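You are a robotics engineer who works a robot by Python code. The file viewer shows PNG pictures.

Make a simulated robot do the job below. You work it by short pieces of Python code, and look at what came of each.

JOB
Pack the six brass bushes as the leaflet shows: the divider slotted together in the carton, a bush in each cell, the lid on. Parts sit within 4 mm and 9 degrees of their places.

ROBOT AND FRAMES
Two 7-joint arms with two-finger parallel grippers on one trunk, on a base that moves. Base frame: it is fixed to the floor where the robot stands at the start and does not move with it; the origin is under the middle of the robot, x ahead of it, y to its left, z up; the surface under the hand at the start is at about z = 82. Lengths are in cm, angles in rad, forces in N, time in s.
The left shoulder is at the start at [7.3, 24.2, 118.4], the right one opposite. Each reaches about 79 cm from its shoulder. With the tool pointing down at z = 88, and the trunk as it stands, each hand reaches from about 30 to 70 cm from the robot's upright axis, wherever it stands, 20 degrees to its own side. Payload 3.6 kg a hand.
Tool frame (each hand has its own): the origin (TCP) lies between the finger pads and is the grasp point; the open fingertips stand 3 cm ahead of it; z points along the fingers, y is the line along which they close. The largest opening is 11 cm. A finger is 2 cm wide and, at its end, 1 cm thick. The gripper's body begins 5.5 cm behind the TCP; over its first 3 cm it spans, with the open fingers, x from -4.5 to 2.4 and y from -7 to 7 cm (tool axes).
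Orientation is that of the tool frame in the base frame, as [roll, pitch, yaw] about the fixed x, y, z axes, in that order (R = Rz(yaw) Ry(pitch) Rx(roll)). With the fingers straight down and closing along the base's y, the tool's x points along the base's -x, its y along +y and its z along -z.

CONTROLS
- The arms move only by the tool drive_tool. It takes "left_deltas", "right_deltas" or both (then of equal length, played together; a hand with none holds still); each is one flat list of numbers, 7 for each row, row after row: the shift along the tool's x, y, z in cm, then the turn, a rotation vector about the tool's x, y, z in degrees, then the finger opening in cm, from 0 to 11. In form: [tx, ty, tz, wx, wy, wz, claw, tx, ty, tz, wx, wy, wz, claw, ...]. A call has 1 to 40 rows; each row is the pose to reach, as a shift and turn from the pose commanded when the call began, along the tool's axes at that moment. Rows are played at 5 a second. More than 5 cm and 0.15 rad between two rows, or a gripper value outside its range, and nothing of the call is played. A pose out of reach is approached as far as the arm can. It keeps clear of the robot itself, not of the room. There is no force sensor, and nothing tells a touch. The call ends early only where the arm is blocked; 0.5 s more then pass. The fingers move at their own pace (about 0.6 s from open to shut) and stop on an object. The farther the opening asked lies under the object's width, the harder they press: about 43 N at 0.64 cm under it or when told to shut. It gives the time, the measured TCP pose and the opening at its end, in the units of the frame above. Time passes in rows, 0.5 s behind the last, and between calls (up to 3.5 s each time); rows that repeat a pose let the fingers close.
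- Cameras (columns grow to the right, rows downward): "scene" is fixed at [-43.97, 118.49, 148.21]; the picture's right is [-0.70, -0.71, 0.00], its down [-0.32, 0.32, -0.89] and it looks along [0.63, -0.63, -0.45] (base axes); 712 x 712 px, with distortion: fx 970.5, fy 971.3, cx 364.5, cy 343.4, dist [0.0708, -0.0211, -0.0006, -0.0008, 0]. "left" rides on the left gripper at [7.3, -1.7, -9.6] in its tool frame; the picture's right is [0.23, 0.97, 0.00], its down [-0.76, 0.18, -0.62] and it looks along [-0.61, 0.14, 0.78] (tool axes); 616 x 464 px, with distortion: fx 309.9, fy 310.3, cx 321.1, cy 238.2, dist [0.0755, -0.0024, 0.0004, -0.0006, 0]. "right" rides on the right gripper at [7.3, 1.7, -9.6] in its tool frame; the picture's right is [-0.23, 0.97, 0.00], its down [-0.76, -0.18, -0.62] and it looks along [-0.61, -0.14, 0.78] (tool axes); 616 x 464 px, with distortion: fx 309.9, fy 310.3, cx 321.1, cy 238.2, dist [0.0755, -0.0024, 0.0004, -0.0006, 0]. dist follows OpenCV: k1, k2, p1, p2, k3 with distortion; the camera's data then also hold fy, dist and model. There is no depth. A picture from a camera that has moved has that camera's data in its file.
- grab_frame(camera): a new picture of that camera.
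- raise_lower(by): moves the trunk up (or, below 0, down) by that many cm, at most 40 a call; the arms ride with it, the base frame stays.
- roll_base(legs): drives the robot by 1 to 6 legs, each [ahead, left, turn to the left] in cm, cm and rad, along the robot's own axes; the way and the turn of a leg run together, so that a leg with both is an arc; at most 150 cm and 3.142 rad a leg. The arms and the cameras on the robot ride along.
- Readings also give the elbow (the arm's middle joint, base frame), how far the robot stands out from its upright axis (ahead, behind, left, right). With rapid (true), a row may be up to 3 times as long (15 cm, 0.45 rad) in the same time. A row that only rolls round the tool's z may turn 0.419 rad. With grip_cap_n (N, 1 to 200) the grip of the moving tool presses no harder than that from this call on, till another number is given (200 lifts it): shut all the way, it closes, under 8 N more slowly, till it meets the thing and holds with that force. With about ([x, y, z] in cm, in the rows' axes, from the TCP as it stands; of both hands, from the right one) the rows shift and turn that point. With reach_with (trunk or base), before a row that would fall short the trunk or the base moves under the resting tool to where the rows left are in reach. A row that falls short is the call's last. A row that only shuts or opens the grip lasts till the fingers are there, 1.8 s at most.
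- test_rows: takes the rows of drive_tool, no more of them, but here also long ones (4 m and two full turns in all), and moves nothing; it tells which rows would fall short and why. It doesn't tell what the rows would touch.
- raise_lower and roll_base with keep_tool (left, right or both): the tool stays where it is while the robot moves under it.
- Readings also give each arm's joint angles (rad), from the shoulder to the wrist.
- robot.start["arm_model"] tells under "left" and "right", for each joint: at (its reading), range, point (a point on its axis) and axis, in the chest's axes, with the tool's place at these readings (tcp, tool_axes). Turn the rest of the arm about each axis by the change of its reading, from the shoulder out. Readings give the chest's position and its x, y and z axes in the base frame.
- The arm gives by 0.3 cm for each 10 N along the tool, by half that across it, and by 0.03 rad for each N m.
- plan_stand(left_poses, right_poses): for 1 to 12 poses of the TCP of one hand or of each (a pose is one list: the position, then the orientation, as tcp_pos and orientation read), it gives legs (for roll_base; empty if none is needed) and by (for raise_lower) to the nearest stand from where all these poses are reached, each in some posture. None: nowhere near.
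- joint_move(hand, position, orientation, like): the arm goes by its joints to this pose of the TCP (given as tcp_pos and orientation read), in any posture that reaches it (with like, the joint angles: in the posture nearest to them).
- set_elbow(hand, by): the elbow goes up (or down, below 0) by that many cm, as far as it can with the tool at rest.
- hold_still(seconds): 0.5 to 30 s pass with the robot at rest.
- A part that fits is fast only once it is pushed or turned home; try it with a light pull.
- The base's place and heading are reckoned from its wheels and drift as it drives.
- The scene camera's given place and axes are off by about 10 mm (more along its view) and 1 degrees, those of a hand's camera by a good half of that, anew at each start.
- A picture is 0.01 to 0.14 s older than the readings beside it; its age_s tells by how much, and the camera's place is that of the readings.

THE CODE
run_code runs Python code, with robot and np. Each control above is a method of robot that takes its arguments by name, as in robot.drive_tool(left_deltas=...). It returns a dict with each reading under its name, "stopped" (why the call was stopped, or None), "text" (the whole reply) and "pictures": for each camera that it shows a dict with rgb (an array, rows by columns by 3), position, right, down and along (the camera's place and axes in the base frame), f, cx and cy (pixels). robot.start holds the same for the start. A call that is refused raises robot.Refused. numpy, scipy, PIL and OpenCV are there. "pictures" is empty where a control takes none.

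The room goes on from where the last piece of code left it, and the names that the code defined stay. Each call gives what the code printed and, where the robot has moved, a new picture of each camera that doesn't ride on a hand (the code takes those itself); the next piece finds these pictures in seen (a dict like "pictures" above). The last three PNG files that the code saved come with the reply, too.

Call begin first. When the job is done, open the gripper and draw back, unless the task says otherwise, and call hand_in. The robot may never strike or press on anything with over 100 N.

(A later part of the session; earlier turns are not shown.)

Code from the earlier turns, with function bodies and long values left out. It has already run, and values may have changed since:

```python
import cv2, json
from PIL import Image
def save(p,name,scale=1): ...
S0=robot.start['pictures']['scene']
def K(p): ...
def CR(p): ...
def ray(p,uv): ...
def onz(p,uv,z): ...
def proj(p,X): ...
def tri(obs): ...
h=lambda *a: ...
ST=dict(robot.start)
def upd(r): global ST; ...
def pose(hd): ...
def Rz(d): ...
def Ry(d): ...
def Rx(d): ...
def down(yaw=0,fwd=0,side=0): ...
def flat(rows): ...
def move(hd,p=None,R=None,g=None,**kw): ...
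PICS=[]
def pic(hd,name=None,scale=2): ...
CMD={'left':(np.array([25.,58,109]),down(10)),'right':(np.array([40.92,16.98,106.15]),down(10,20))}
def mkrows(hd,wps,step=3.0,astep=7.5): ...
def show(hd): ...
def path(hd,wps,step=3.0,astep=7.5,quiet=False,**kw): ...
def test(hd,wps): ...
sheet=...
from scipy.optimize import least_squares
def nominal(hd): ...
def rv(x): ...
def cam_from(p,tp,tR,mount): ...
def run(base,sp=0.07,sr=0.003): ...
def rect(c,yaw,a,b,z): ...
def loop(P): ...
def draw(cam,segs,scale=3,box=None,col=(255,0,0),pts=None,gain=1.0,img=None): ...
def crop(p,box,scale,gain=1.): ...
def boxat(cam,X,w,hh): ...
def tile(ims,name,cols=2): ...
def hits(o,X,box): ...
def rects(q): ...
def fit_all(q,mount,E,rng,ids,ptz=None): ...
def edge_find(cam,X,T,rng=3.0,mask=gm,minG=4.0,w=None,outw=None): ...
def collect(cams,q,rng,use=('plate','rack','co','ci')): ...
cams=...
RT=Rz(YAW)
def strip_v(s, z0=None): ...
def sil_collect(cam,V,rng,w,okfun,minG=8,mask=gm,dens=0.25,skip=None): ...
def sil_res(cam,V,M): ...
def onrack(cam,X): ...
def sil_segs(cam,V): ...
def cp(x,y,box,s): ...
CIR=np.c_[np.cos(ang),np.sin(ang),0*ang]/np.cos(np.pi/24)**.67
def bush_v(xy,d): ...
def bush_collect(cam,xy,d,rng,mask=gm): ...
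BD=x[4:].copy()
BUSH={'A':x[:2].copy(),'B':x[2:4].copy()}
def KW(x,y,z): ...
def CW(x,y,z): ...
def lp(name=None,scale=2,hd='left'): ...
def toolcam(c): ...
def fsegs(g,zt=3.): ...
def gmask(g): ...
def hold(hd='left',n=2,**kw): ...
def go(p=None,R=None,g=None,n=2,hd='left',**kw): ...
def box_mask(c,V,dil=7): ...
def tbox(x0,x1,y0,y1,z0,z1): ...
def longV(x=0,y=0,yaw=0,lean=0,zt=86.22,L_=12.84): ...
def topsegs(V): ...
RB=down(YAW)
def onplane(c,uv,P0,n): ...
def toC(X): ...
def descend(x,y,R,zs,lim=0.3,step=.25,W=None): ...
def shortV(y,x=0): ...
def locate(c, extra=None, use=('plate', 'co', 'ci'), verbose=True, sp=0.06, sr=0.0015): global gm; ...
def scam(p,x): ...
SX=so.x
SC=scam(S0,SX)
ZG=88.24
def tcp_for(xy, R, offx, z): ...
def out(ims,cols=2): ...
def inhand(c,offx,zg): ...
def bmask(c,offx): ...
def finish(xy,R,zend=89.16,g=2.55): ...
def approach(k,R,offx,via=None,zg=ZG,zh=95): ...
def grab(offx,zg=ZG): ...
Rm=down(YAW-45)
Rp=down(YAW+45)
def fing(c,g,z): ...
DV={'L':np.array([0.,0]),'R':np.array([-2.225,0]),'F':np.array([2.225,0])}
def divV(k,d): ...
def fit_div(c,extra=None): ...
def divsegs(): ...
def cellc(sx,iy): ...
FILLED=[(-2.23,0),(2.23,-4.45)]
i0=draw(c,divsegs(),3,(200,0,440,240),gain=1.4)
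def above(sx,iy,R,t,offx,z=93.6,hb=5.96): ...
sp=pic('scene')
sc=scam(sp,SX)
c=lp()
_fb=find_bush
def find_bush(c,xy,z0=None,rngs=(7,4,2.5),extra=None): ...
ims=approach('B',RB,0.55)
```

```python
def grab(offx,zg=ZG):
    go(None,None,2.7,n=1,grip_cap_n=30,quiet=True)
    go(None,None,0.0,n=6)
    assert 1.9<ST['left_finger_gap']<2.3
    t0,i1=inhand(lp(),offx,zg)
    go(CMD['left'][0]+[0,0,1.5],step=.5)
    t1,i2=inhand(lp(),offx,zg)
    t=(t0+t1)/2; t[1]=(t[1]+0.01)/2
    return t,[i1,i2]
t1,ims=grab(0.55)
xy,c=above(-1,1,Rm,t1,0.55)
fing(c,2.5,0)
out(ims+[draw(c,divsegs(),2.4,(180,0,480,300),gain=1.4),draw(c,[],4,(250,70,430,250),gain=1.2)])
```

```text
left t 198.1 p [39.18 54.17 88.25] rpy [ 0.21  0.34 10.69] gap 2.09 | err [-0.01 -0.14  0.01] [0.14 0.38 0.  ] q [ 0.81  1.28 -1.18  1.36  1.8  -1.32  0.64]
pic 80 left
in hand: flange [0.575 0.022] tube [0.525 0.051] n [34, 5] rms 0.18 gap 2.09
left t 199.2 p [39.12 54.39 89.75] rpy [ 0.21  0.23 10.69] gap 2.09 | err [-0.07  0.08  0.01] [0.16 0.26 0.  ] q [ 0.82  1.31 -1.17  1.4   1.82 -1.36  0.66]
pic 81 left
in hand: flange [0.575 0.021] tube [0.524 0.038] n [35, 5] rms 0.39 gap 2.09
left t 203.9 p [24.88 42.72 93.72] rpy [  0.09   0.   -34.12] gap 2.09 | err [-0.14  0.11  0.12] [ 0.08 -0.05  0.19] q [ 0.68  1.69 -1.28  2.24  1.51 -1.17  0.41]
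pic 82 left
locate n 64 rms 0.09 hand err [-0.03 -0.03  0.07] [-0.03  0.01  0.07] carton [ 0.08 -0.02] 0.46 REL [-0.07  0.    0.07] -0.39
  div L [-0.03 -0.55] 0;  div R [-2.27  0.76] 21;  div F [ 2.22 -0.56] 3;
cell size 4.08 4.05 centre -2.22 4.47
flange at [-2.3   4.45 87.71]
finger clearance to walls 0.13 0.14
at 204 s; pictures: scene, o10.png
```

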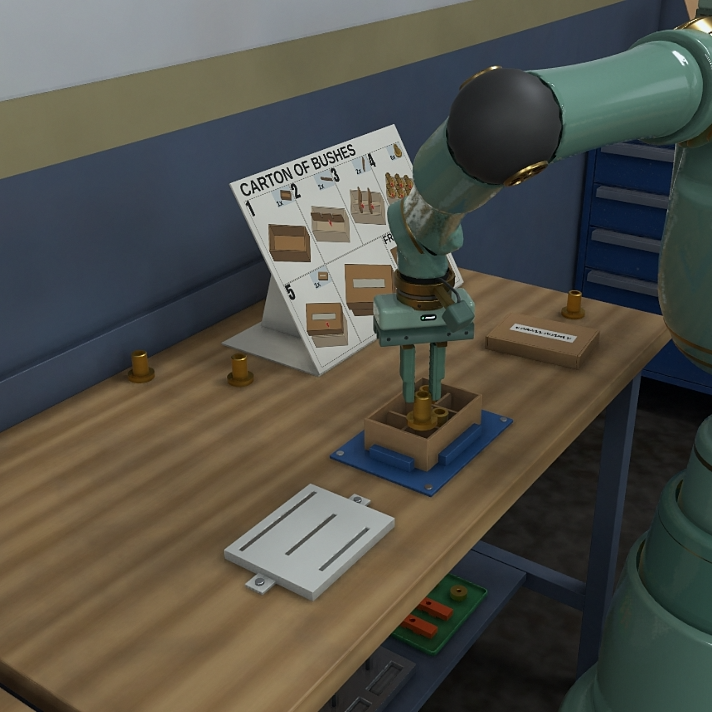

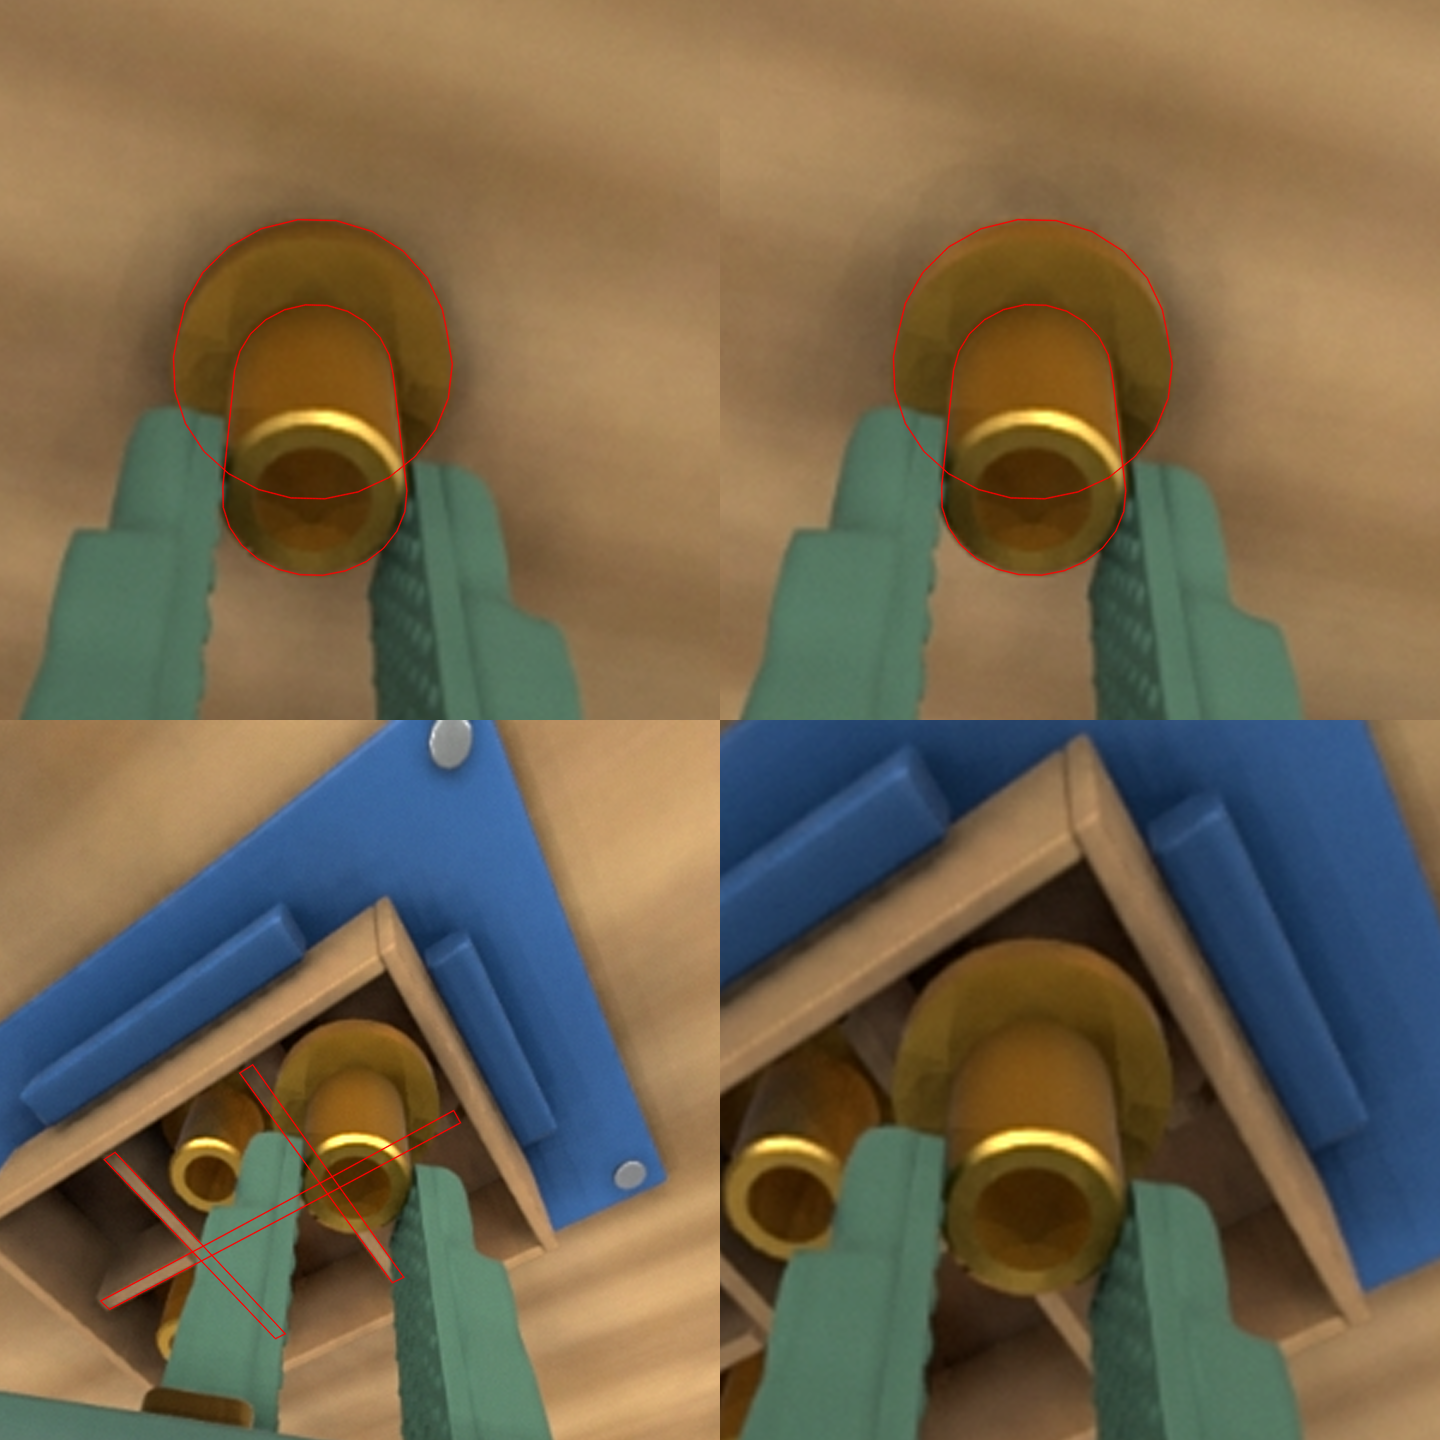

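```python
def place(xy,R,cell,g=2.5,zend=89.16,dz=0):
    ok=descend(*xy,R,np.array([93.2,92.7,92.3,91.9,91.5])+dz)
    if not ok: out([draw(lp(),[],2)],1); raise RuntimeError('resistance')
    ims=finish(xy,R,g=g,zend=zend); FILLED.append(cell)
    go(CW(1,0,96),RB,g=9)
    c=locate(lp()); fit_div(c)
    out(ims+[draw(c,divsegs(),3,(180,0,500,280),gain=1.4)])
place(xy,Rm,(-2.23,4.45))
```

```text
93.2 lag [-0.03  0.1   0.06] gap 2.09
92.7 lag [-0.09  0.04  0.14] gap 2.09
92.3 lag [-0.08  0.06  0.08] gap 2.09
91.9 lag [-0.14  0.03  0.05] gap 2.09
91.5 lag [-0.11  0.05  0.07] gap 2.09
90.6 lag [-0.02 -0.06 -0.01] gap 2.09
89.8 lag [-0.04  0.03  0.04] gap 2.09
89.4 lag [-0.12 -0.04  0.08] gap 2.09
89.16 lag [-0.19  0.09  0.04] gap 2.09
pic 83 left
left t 211.4 p [25.   42.66 89.24] rpy [  0.09   0.   -34.12] gap 2.53 | err [-0.09  0.03  0.08] [ 0.08 -0.05  0.19] q [ 0.62  1.59 -1.33  2.14  1.38 -1.09  0.42]
pic 84 left
left t 213.6 p [24.98 42.69 95.95] rpy [  0.09   0.   -34.12] gap 5.04 | err [-0.11  0.06 -0.05] [ 0.08 -0.05  0.19] q [ 0.68  1.74 -1.22  2.28  1.58 -1.21  0.4 ]
pic 85 left
locate n 66 rms 0.08 hand err [-0.03 -0.01  0.03] [-0.01  0.    0.06] carton [ 0.09 -0.03] 0.41 REL [-0.09  0.03  0.03] -0.35
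left t 215.3 p [28.46 39.13 96.01] rpy [ 0.03  0.4  10.58] gap 9.02 | err [-0.09 -0.04  0.01] [-0.04  0.4  -0.11] q [ 0.7   1.56 -1.12  2.26  1.64 -1.42  1.35]
pic 86 left
locate n 90 rms 0.1 hand err [-0.04  0.02  0.11] [ 0.02  0.11 -0.1 ] carton [ 0.12 -0.01] 0.49 REL [-0.16  0.02  0.11] -0.6
  div L [-0.01 -0.44] 48;  div R [-2.25  0.85] 52;  div F [ 2.24 -0.49] 52;
at 215 s; pictures: scene, o11.png
```

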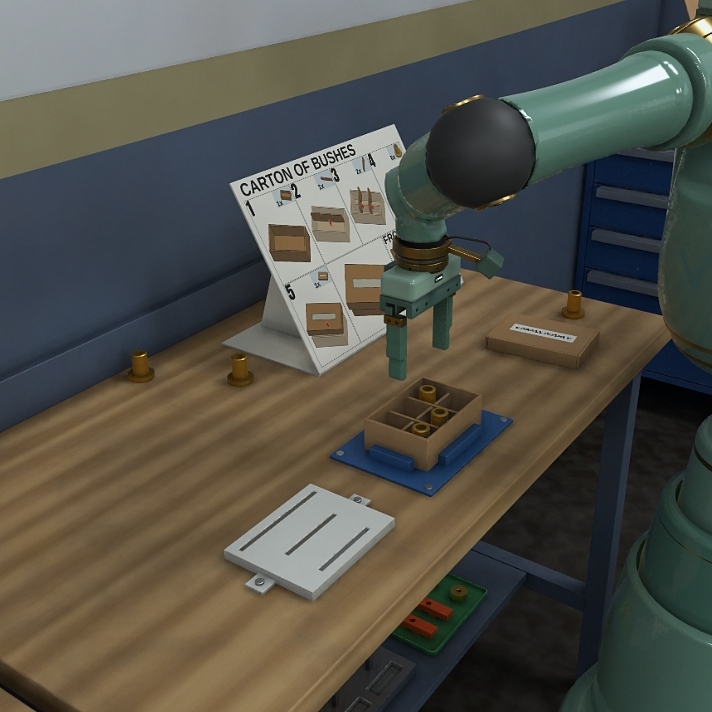

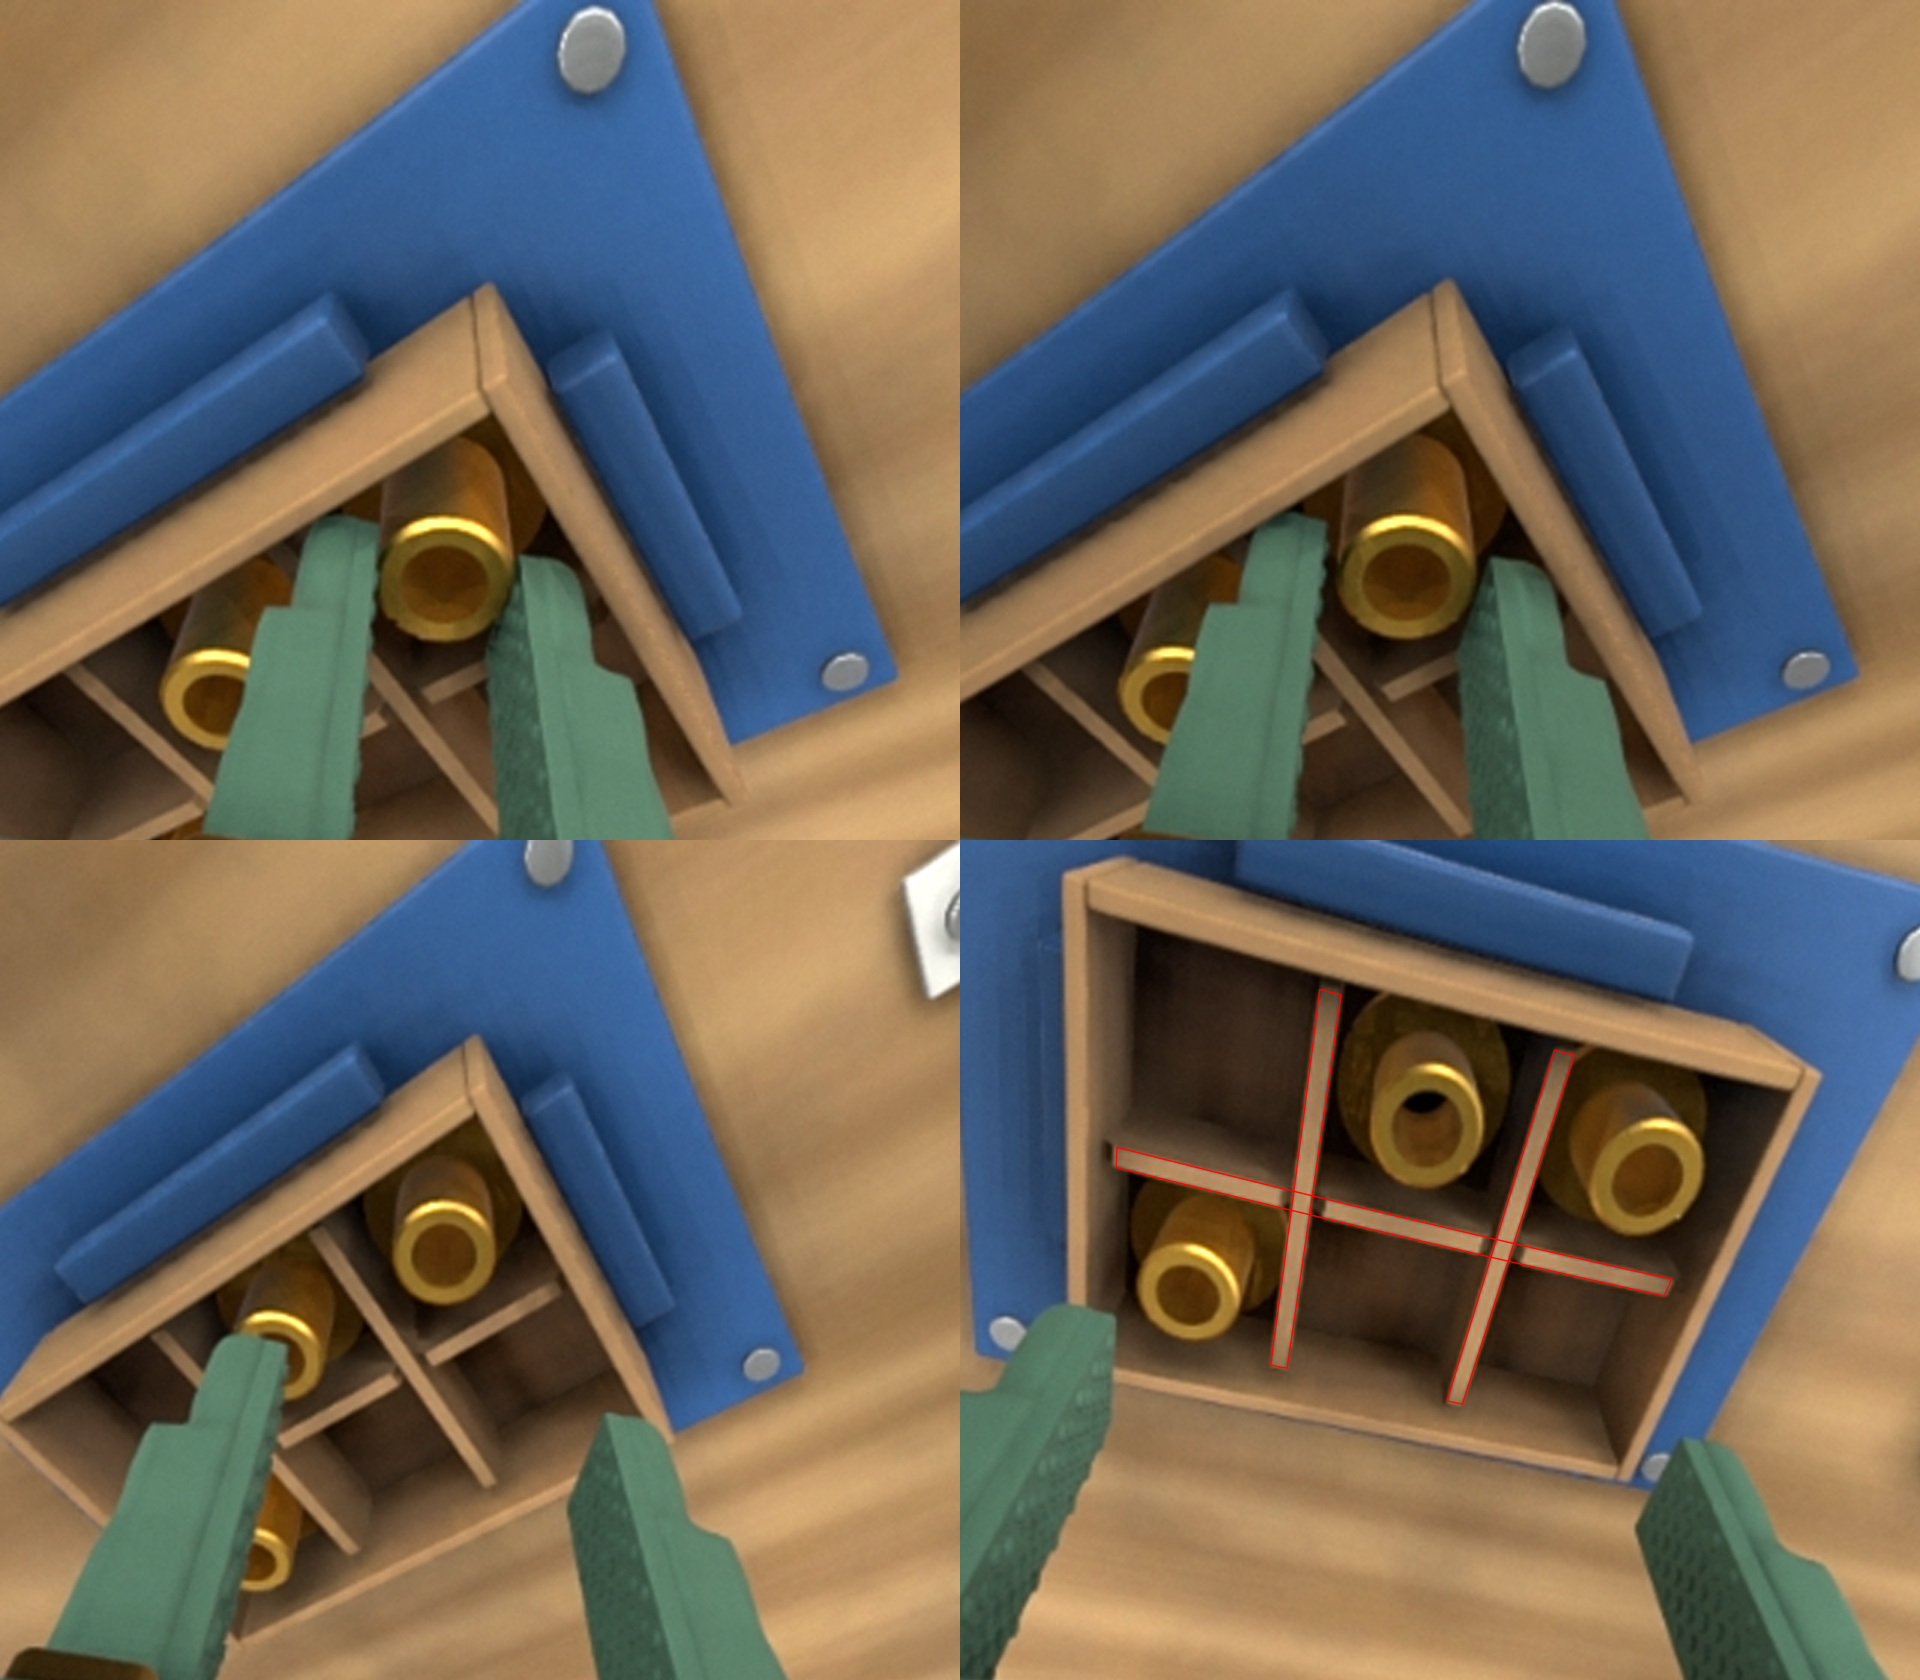

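```python
for yw in(10,-20,-45,-70):
    print(yw,end=' '); test('left',[((35,15,98),down(yw)),(np.r_[BUSH['F'],95],down(yw)),(np.r_[BUSH['F'],88.2],down(yw))])
for yw in(20,-70,110):
    print('lid',yw,end=' '); test('left',[((33,6,98),down(yw)),((33,6,85.5),down(yw))])
```

```text
10 every row is in reach
-20 every row is in reach
-45 every row is in reach
-70 every row is in reach
lid 20 every row is in reach
lid -70 every row is in reach
lid 110 left hand would fall short: row 2, 3, 4 (row 2: joint 7 at its end (1 is at the shoulder); short by 4.5 cm and 0.227 rad; another posture of the arm reaches the last pose; with reach_with the robot looks for a place from which the rows are in reach)
at 215 s; pictures: scene
```

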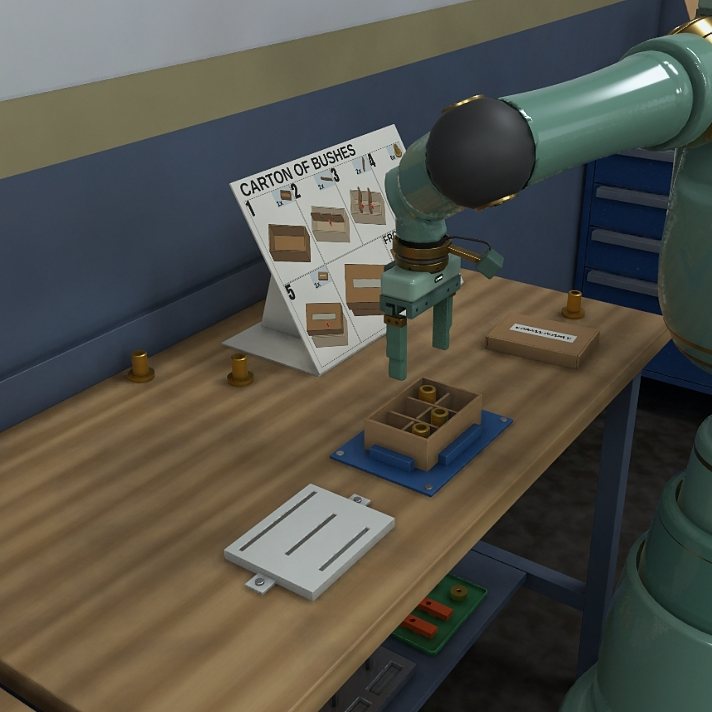

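```python
go((32,7,98),down(10),g=11); LID=[lp()]
print(ST['left_elbow'])
go((33,9,97),down(-70),g=11); LID.append(lp())
print(ST['left_elbow'])
RF=down(-30)
ims=approach('F',RF,0.55)
out(ims); sheet(LID,'lid.png',1.5)
```

```text
left t 218.5 p [31.96  7.04 97.89] rpy [0.15 0.   9.72] gap 11.01 | err [-0.04  0.04 -0.11] [ 0.15  0.03 -0.28] q [ 1.14  0.47 -1.45  2.14  1.85 -2.11  2.5 ]
pic 87 left
[30.35, 35.95, 114.64]
left t 221.2 p [32.85  8.98 97.06] rpy [  0.03   0.   -70.22] gap 11.01 | err [-0.15 -0.02  0.06] [ 0.01 -0.03 -0.22] q [ 0.96  0.51 -1.27  2.13  1.84 -2.27  1.06]
pic 88 left
[27.28, 37.08, 110.78]
left t 222.8 p [36.98 -7.59 95.03] rpy [  0.21   0.34 -30.  ] gap 5.43 | err [-0.15 -0.12  0.03] [ 0.35  0.19 -0.  ] q [ 1.04 -0.03 -1.36  1.52  1.7  -2.15  1.66]
pic 89 left
bush [36.74  -7.036] moved [0.069 0.125] n 36 rms 0.82
left t 224.9 p [36.97 -7.28 90.44] rpy [  0.32   0.34 -30.06] gap 4.99 | err [-0.23  0.06 -0.06] [ 0.45  0.14 -0.06] q [ 0.96 -0.03 -1.38  1.44  1.54 -2.04  1.53]
pic 90 left
bush [36.834 -7.064] moved [ 0.094 -0.028] n 39 rms 0.77
left t 226.0 p [37.12 -7.39 88.08] rpy [  0.15   0.4  -30.  ] gap 4.99 | err [-0.17 -0.02 -0.16] [ 0.33  0.27 -0.  ] q [ 0.91 -0.04 -1.37  1.38  1.46 -1.99  1.46]
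pic 91 left
bush [36.771 -7.04 ] moved [-0.063  0.024] n 37 rms 0.67
at 226 s; pictures: scene, o12.png, lid.png
```

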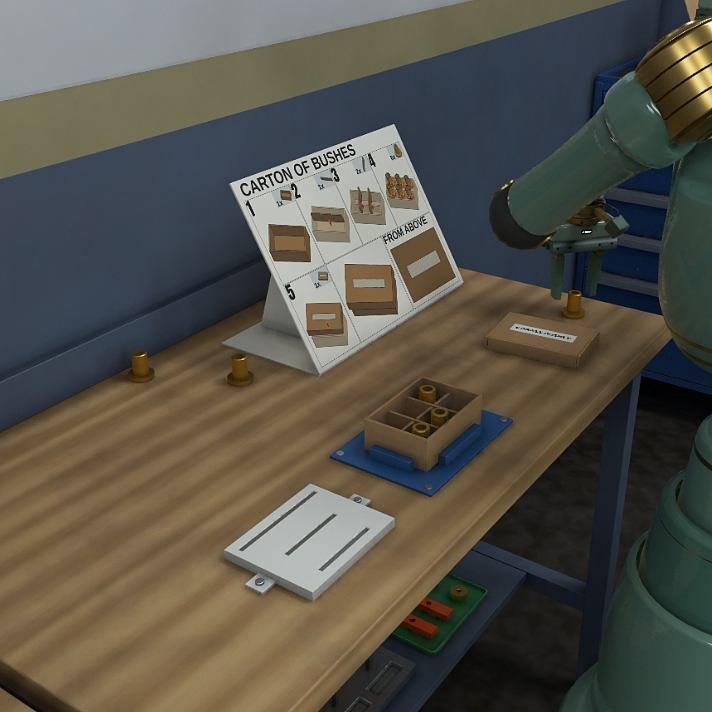

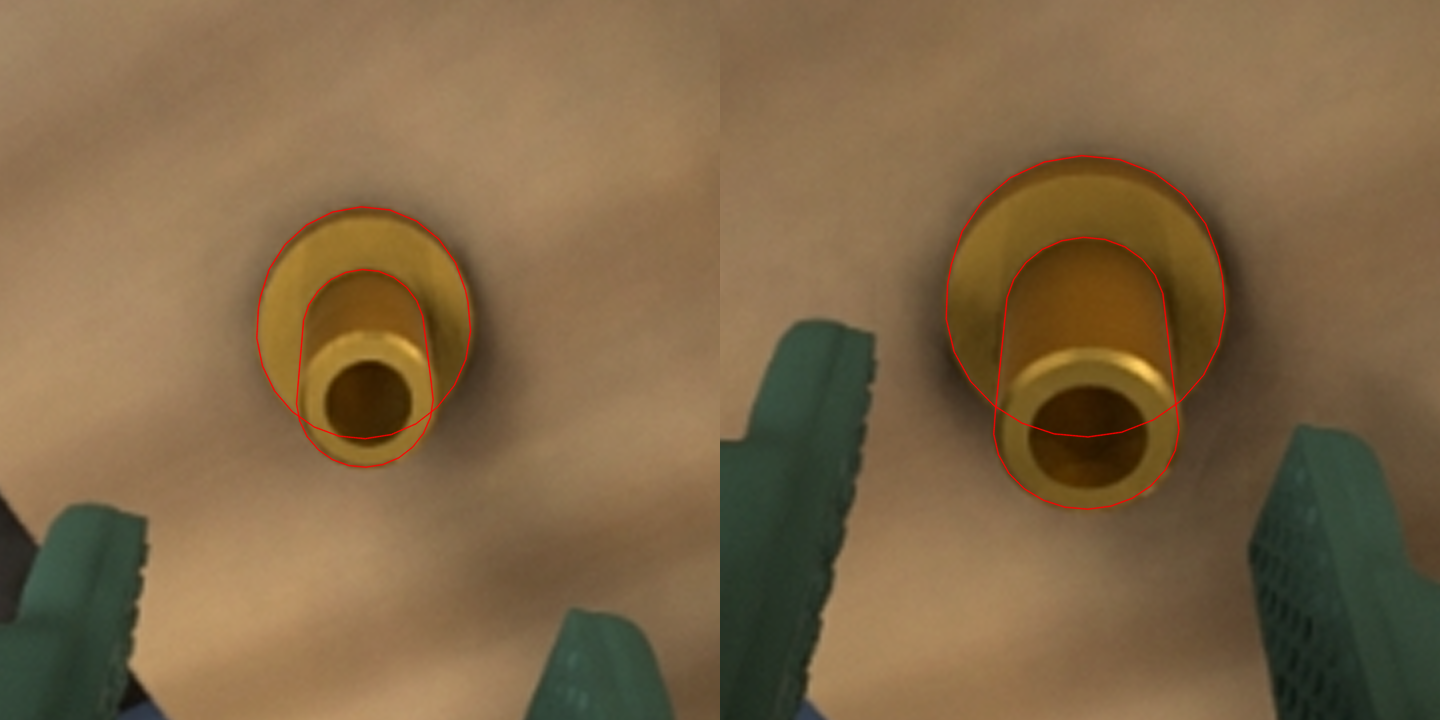

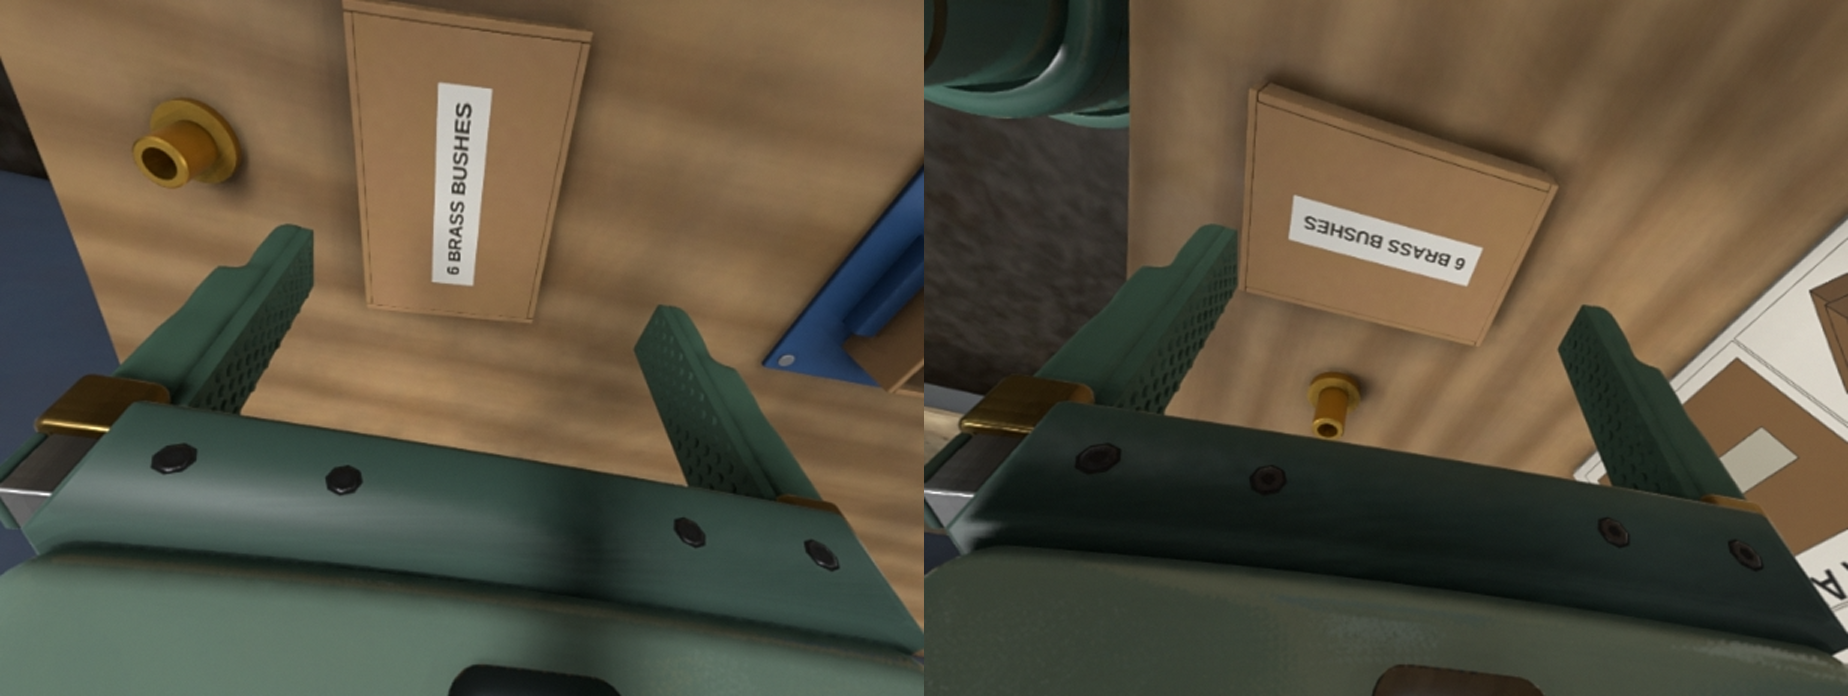

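```python
t1,ims=grab(0.55)
go(CMD['left'][0]*[1,1,0]+[0,0,96],step=2,n=0)
r=test('left',[(CW(-2,-4,96),Rp),(CW(-1.85,-4.05,89),Rp)])
assert 'every row' in r['text']
xy,c=above(-1,-1,Rp,t1,0.55)
fing(c,2.5,0)
out(ims+[draw(c,divsegs(),2.4,(180,0,480,300),gain=1.4),draw(c,[],4,(250,70,430,250),gain=1.2)])
```

```text
left t 229.5 p [37.19 -7.41 88.18] rpy [  0.21   0.06 -30.  ] gap 1.99 | err [-0.1  -0.04 -0.06] [ 0.21 -0.05  0.  ] q [ 0.91 -0.04 -1.37  1.39  1.46 -1.98  1.46]
pic 92 left
in hand: flange [0.622 0.003] tube [0.544 0.032] n [29, 5] rms 0.49 gap 1.99
left t 230.6 p [37.22 -7.29 89.75] rpy [  0.21   0.06 -30.  ] gap 1.99 | err [-0.07  0.08  0.01] [ 0.21 -0.05  0.  ] q [ 0.93 -0.03 -1.36  1.42  1.51 -2.03  1.5 ]
pic 93 left
in hand: flange [0.614 0.001] tube [0.546 0.03 ] n [22, 5] rms 0.26 gap 1.99
left t 231.8 p [37.08 -7.32 95.96] rpy [  0.21   0.06 -30.  ] gap 1.99 | err [-0.21  0.05 -0.04] [ 0.21 -0.05  0.  ] q [ 1.06 -0.02 -1.35  1.54  1.73 -2.18  1.68]
every row is in reach
left t 237.5 p [26.49 34.8  93.59] rpy [ 0.15 -0.17 55.5 ] gap 1.99 | err [-0.07  0.09 -0.01] [ 0.23  0.03 -0.19] q [ 0.7   1.46 -1.23  2.34  1.48 -1.45  2.34]
pic 94 left
locate n 70 rms 0.11 hand err [-0.03  0.1   0.06] [ 0.1   0.05 -0.19] carton [0.06 0.05] 0.48 REL [-0.12  0.06  0.06] -0.67
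  div L [-0.03 -0.5 ] 3;  div R [-2.25  0.85] 0;  div F [ 2.22 -0.69] 20;
cell size 4.0 4.01 centre -2.27 -4.49
flange at [-2.36 -4.37 87.69]
finger clearance to walls 0.15 0.12
at 238 s; pictures: scene, o13.png
```

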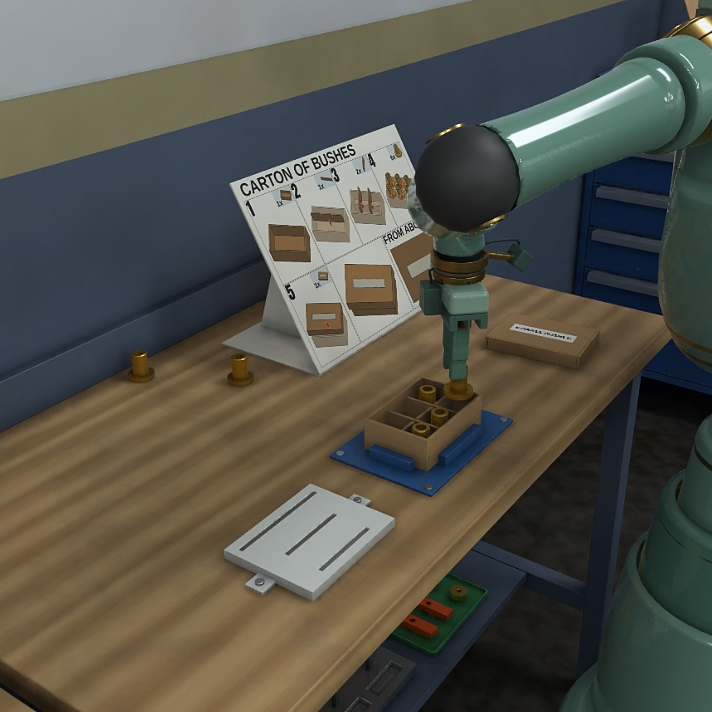

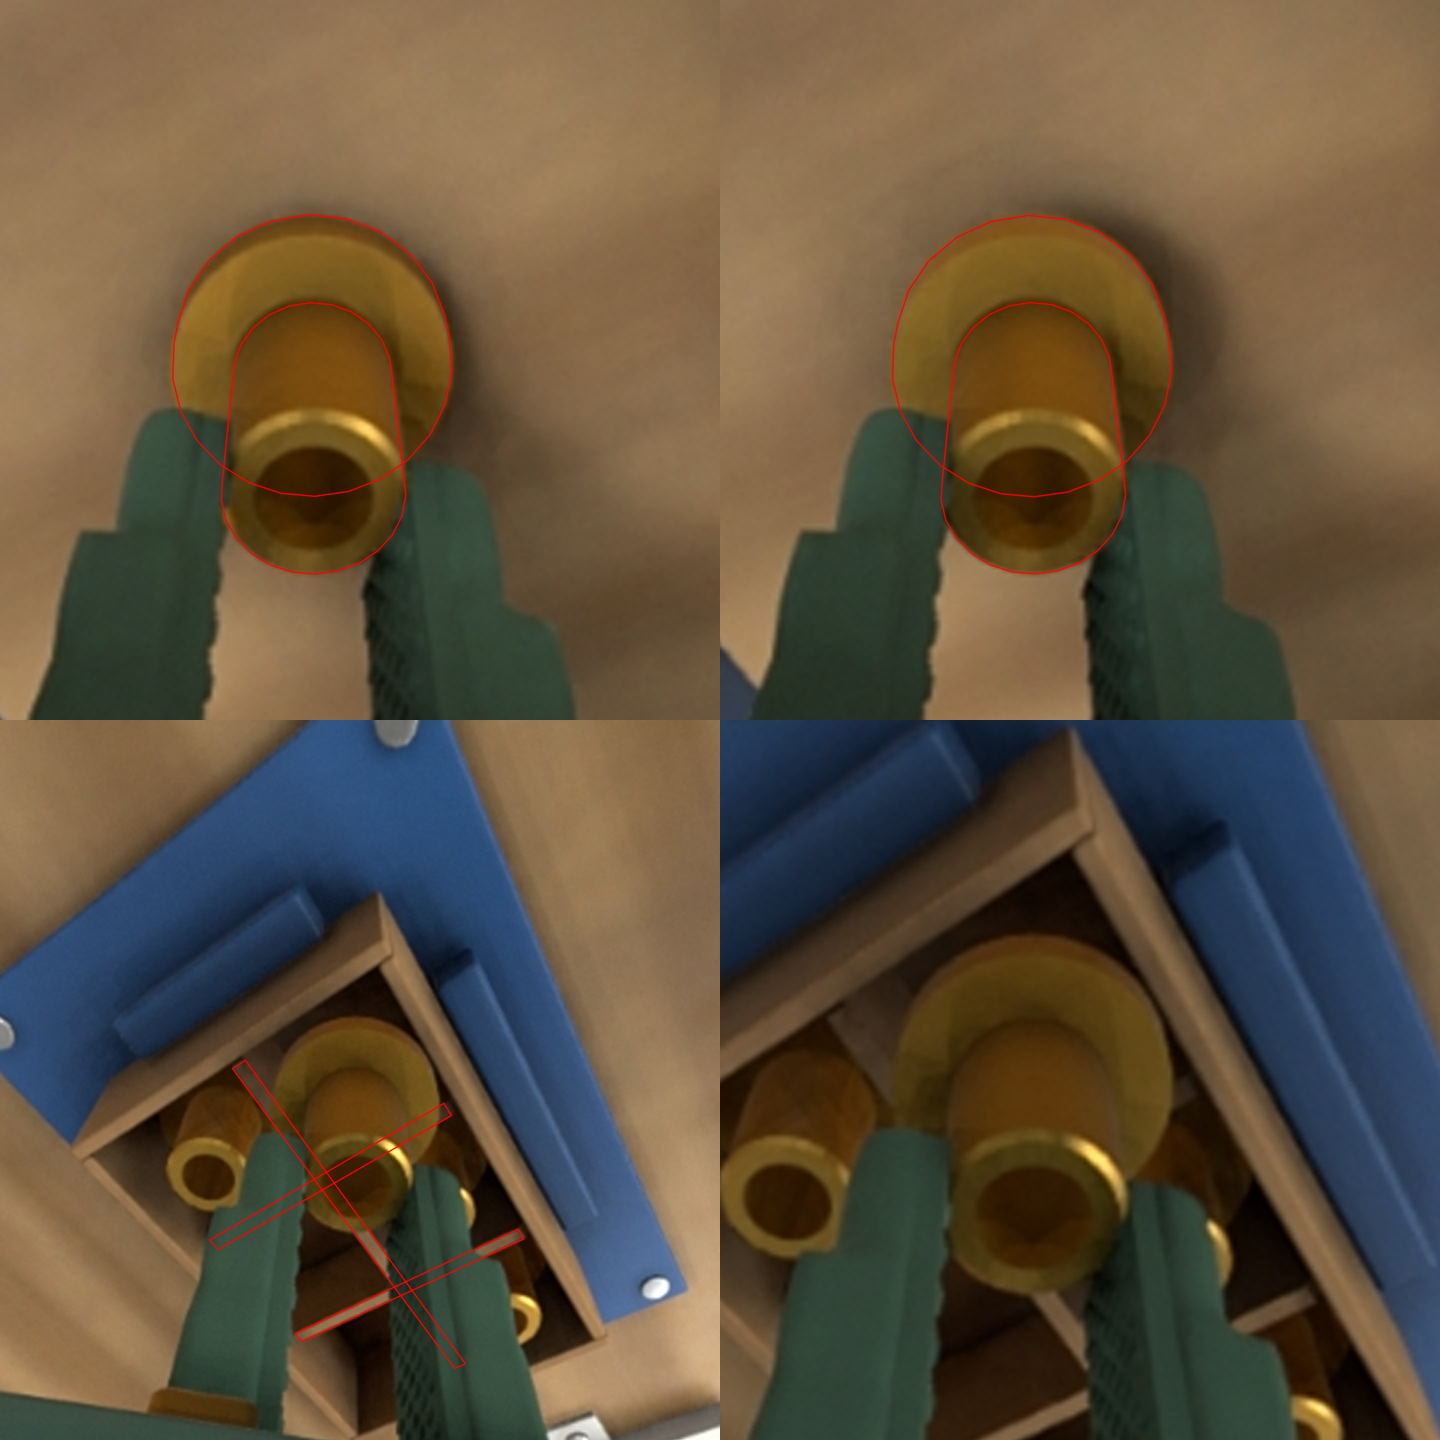

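```python
place(xy,Rp,(-2.23,-4.45))
```

```text
93.2 lag [0.04 0.03 0.03] gap 1.99
92.7 lag [-0.14  0.21  0.03] gap 1.99
92.3 lag [-0.1   0.09  0.  ] gap 1.99
91.9 lag [-0.08  0.11 -0.02] gap 1.99
91.5 lag [-0.14  0.14 -0.01] gap 1.99
90.6 lag [-0.03  0.07 -0.04] gap 1.99
89.8 lag [-0.07 -0.09 -0.05] gap 1.99
89.4 lag [-0.05 -0.03 -0.17] gap 1.99
89.16 lag [-0.17  0.06  0.17] gap 1.99
pic 95 left
left t 246.0 p [26.53 34.63 89.29] rpy [ 0.15 -0.17 55.5 ] gap 2.48 | err [-0.15  0.02  0.13] [ 0.23  0.03 -0.19] q [ 0.63  1.38 -1.27  2.24  1.35 -1.37  2.32]
pic 96 left
left t 248.1 p [26.47 34.51 96.06] rpy [ 0.15 -0.17 55.5 ] gap 4.99 | err [-0.21 -0.1   0.06] [ 0.23  0.03 -0.19] q [ 0.73  1.49 -1.18  2.39  1.57 -1.51  2.37]
pic 97 left
locate n 59 rms 0.08 hand err [-0.13  0.01  0.07] [-0.    0.06 -0.15] carton [ 0.03 -0.04] 0.8 REL [-0.21  0.08  0.07] -0.95
left t 249.8 p [28.41 39.18 95.99] rpy [ 0.15  0.   10.46] gap 8.98 | err [-0.14  0.01 -0.01] [ 0.15  0.03 -0.23] q [ 0.72  1.56 -1.15  2.25  1.63 -1.42  1.34]
pic 98 left
locate n 93 rms 0.1 hand err [-0.01 -0.02  0.09] [ 0.01  0.06 -0.23] carton [ 0.03 -0.06] 0.93 REL [-0.04  0.02  0.09] -1.16
  div L [-0.02 -0.5 ] 48;  div R [-2.25  0.81] 52;  div F [ 2.24 -0.55] 52;
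at 250 s; pictures: scene, o14.png
```

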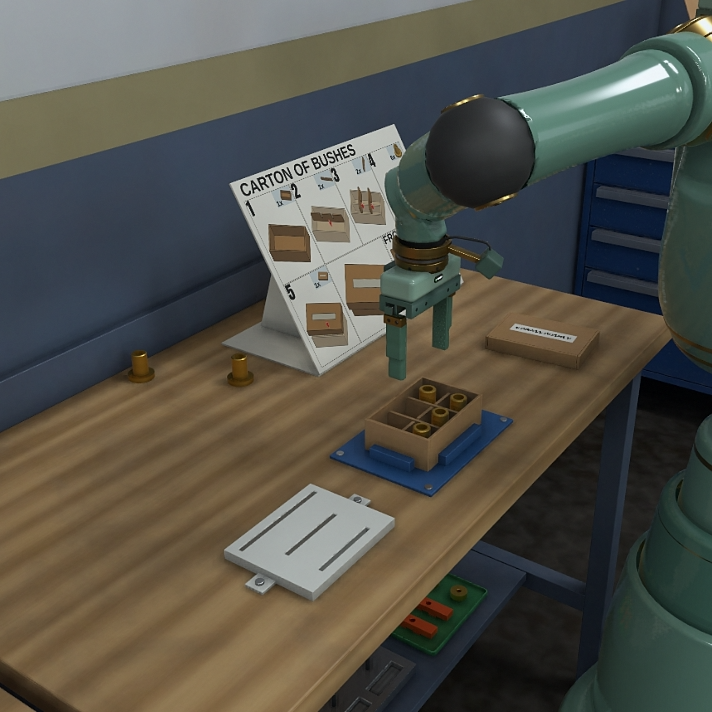

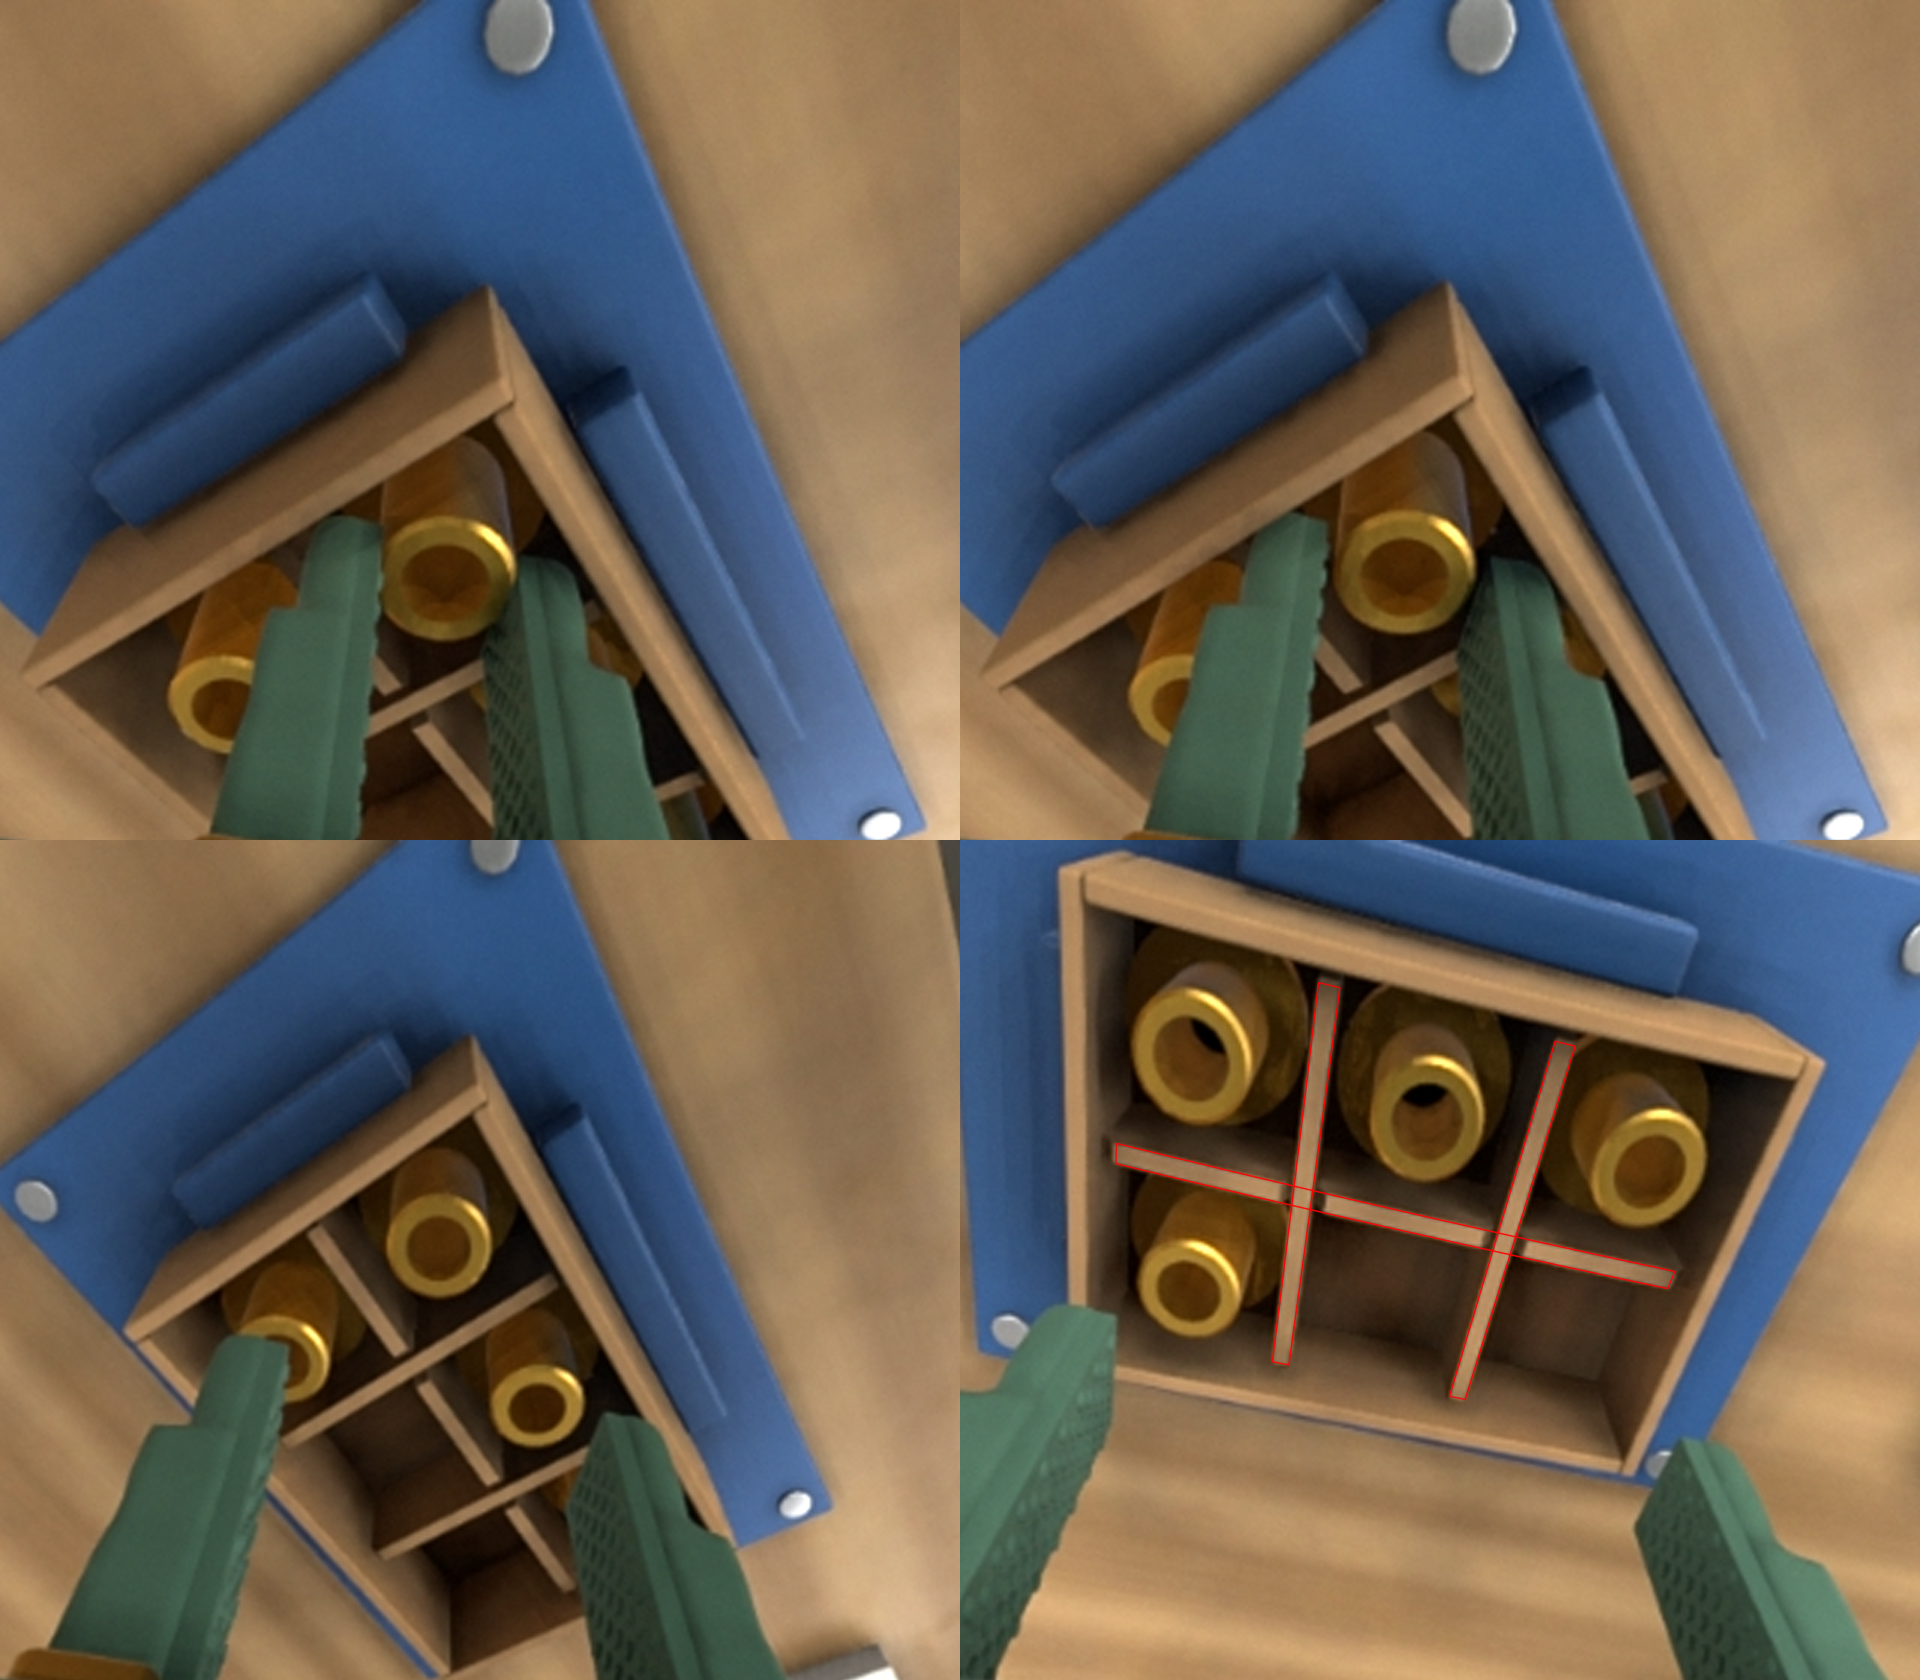

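```python
L0p=np.array([49.95,36.96,82.3])
top=onplane(SC,[h(459,368)],L0p,RT[:,1])[0]; print('leaflet top-left',top,'D offset from edge plane',(np.r_[BUSH['D'],82]-L0p)@RT)
print('base plate corner from hand cam',onz(cams[76],[((859-770)/1.25,(908-580)/1.25)],82.5),(onz(cams[76],[((859-770)/1.25,(908-580)/1.25)],82.5)-L0p)@RT)
print('bottom corner from hand cam',(onz(cams[8],[(120/1.25,(828-580)/1.25)],82.5)-L0p)@RT)
for yw in(-80,-60):
    print(yw,end=' '); test('left',[((45,52,97),down(yw)),(np.r_[BUSH['D'],95],down(yw)),(np.r_[BUSH['D'],88.2],down(yw))])
for i in(82,94): pass
Image.fromarray(crop(scam(seen['scene'],SX),(330,150,560,400),5,1.3)).save('w.png')
```

```text
leaflet top-left [ 64.983  39.798 108.368] D offset from edge plane [ 8.777  7.439 -0.3  ]
base plate corner from hand cam [[68.637 40.587 82.5  ]] [[19.035  0.097  0.2  ]]
bottom corner from hand cam [[0.282 0.146 0.2  ]]
-80 left hand would fall short: row 5 (row 5: the arm is stretched; short by 0.6 cm and 0.0 rad; another posture of the arm reaches the last pose; with reach_with the robot looks for a place from which the rows are in reach)
-60 every row is in reach
at 250 s; pictures: scene, w.png
```

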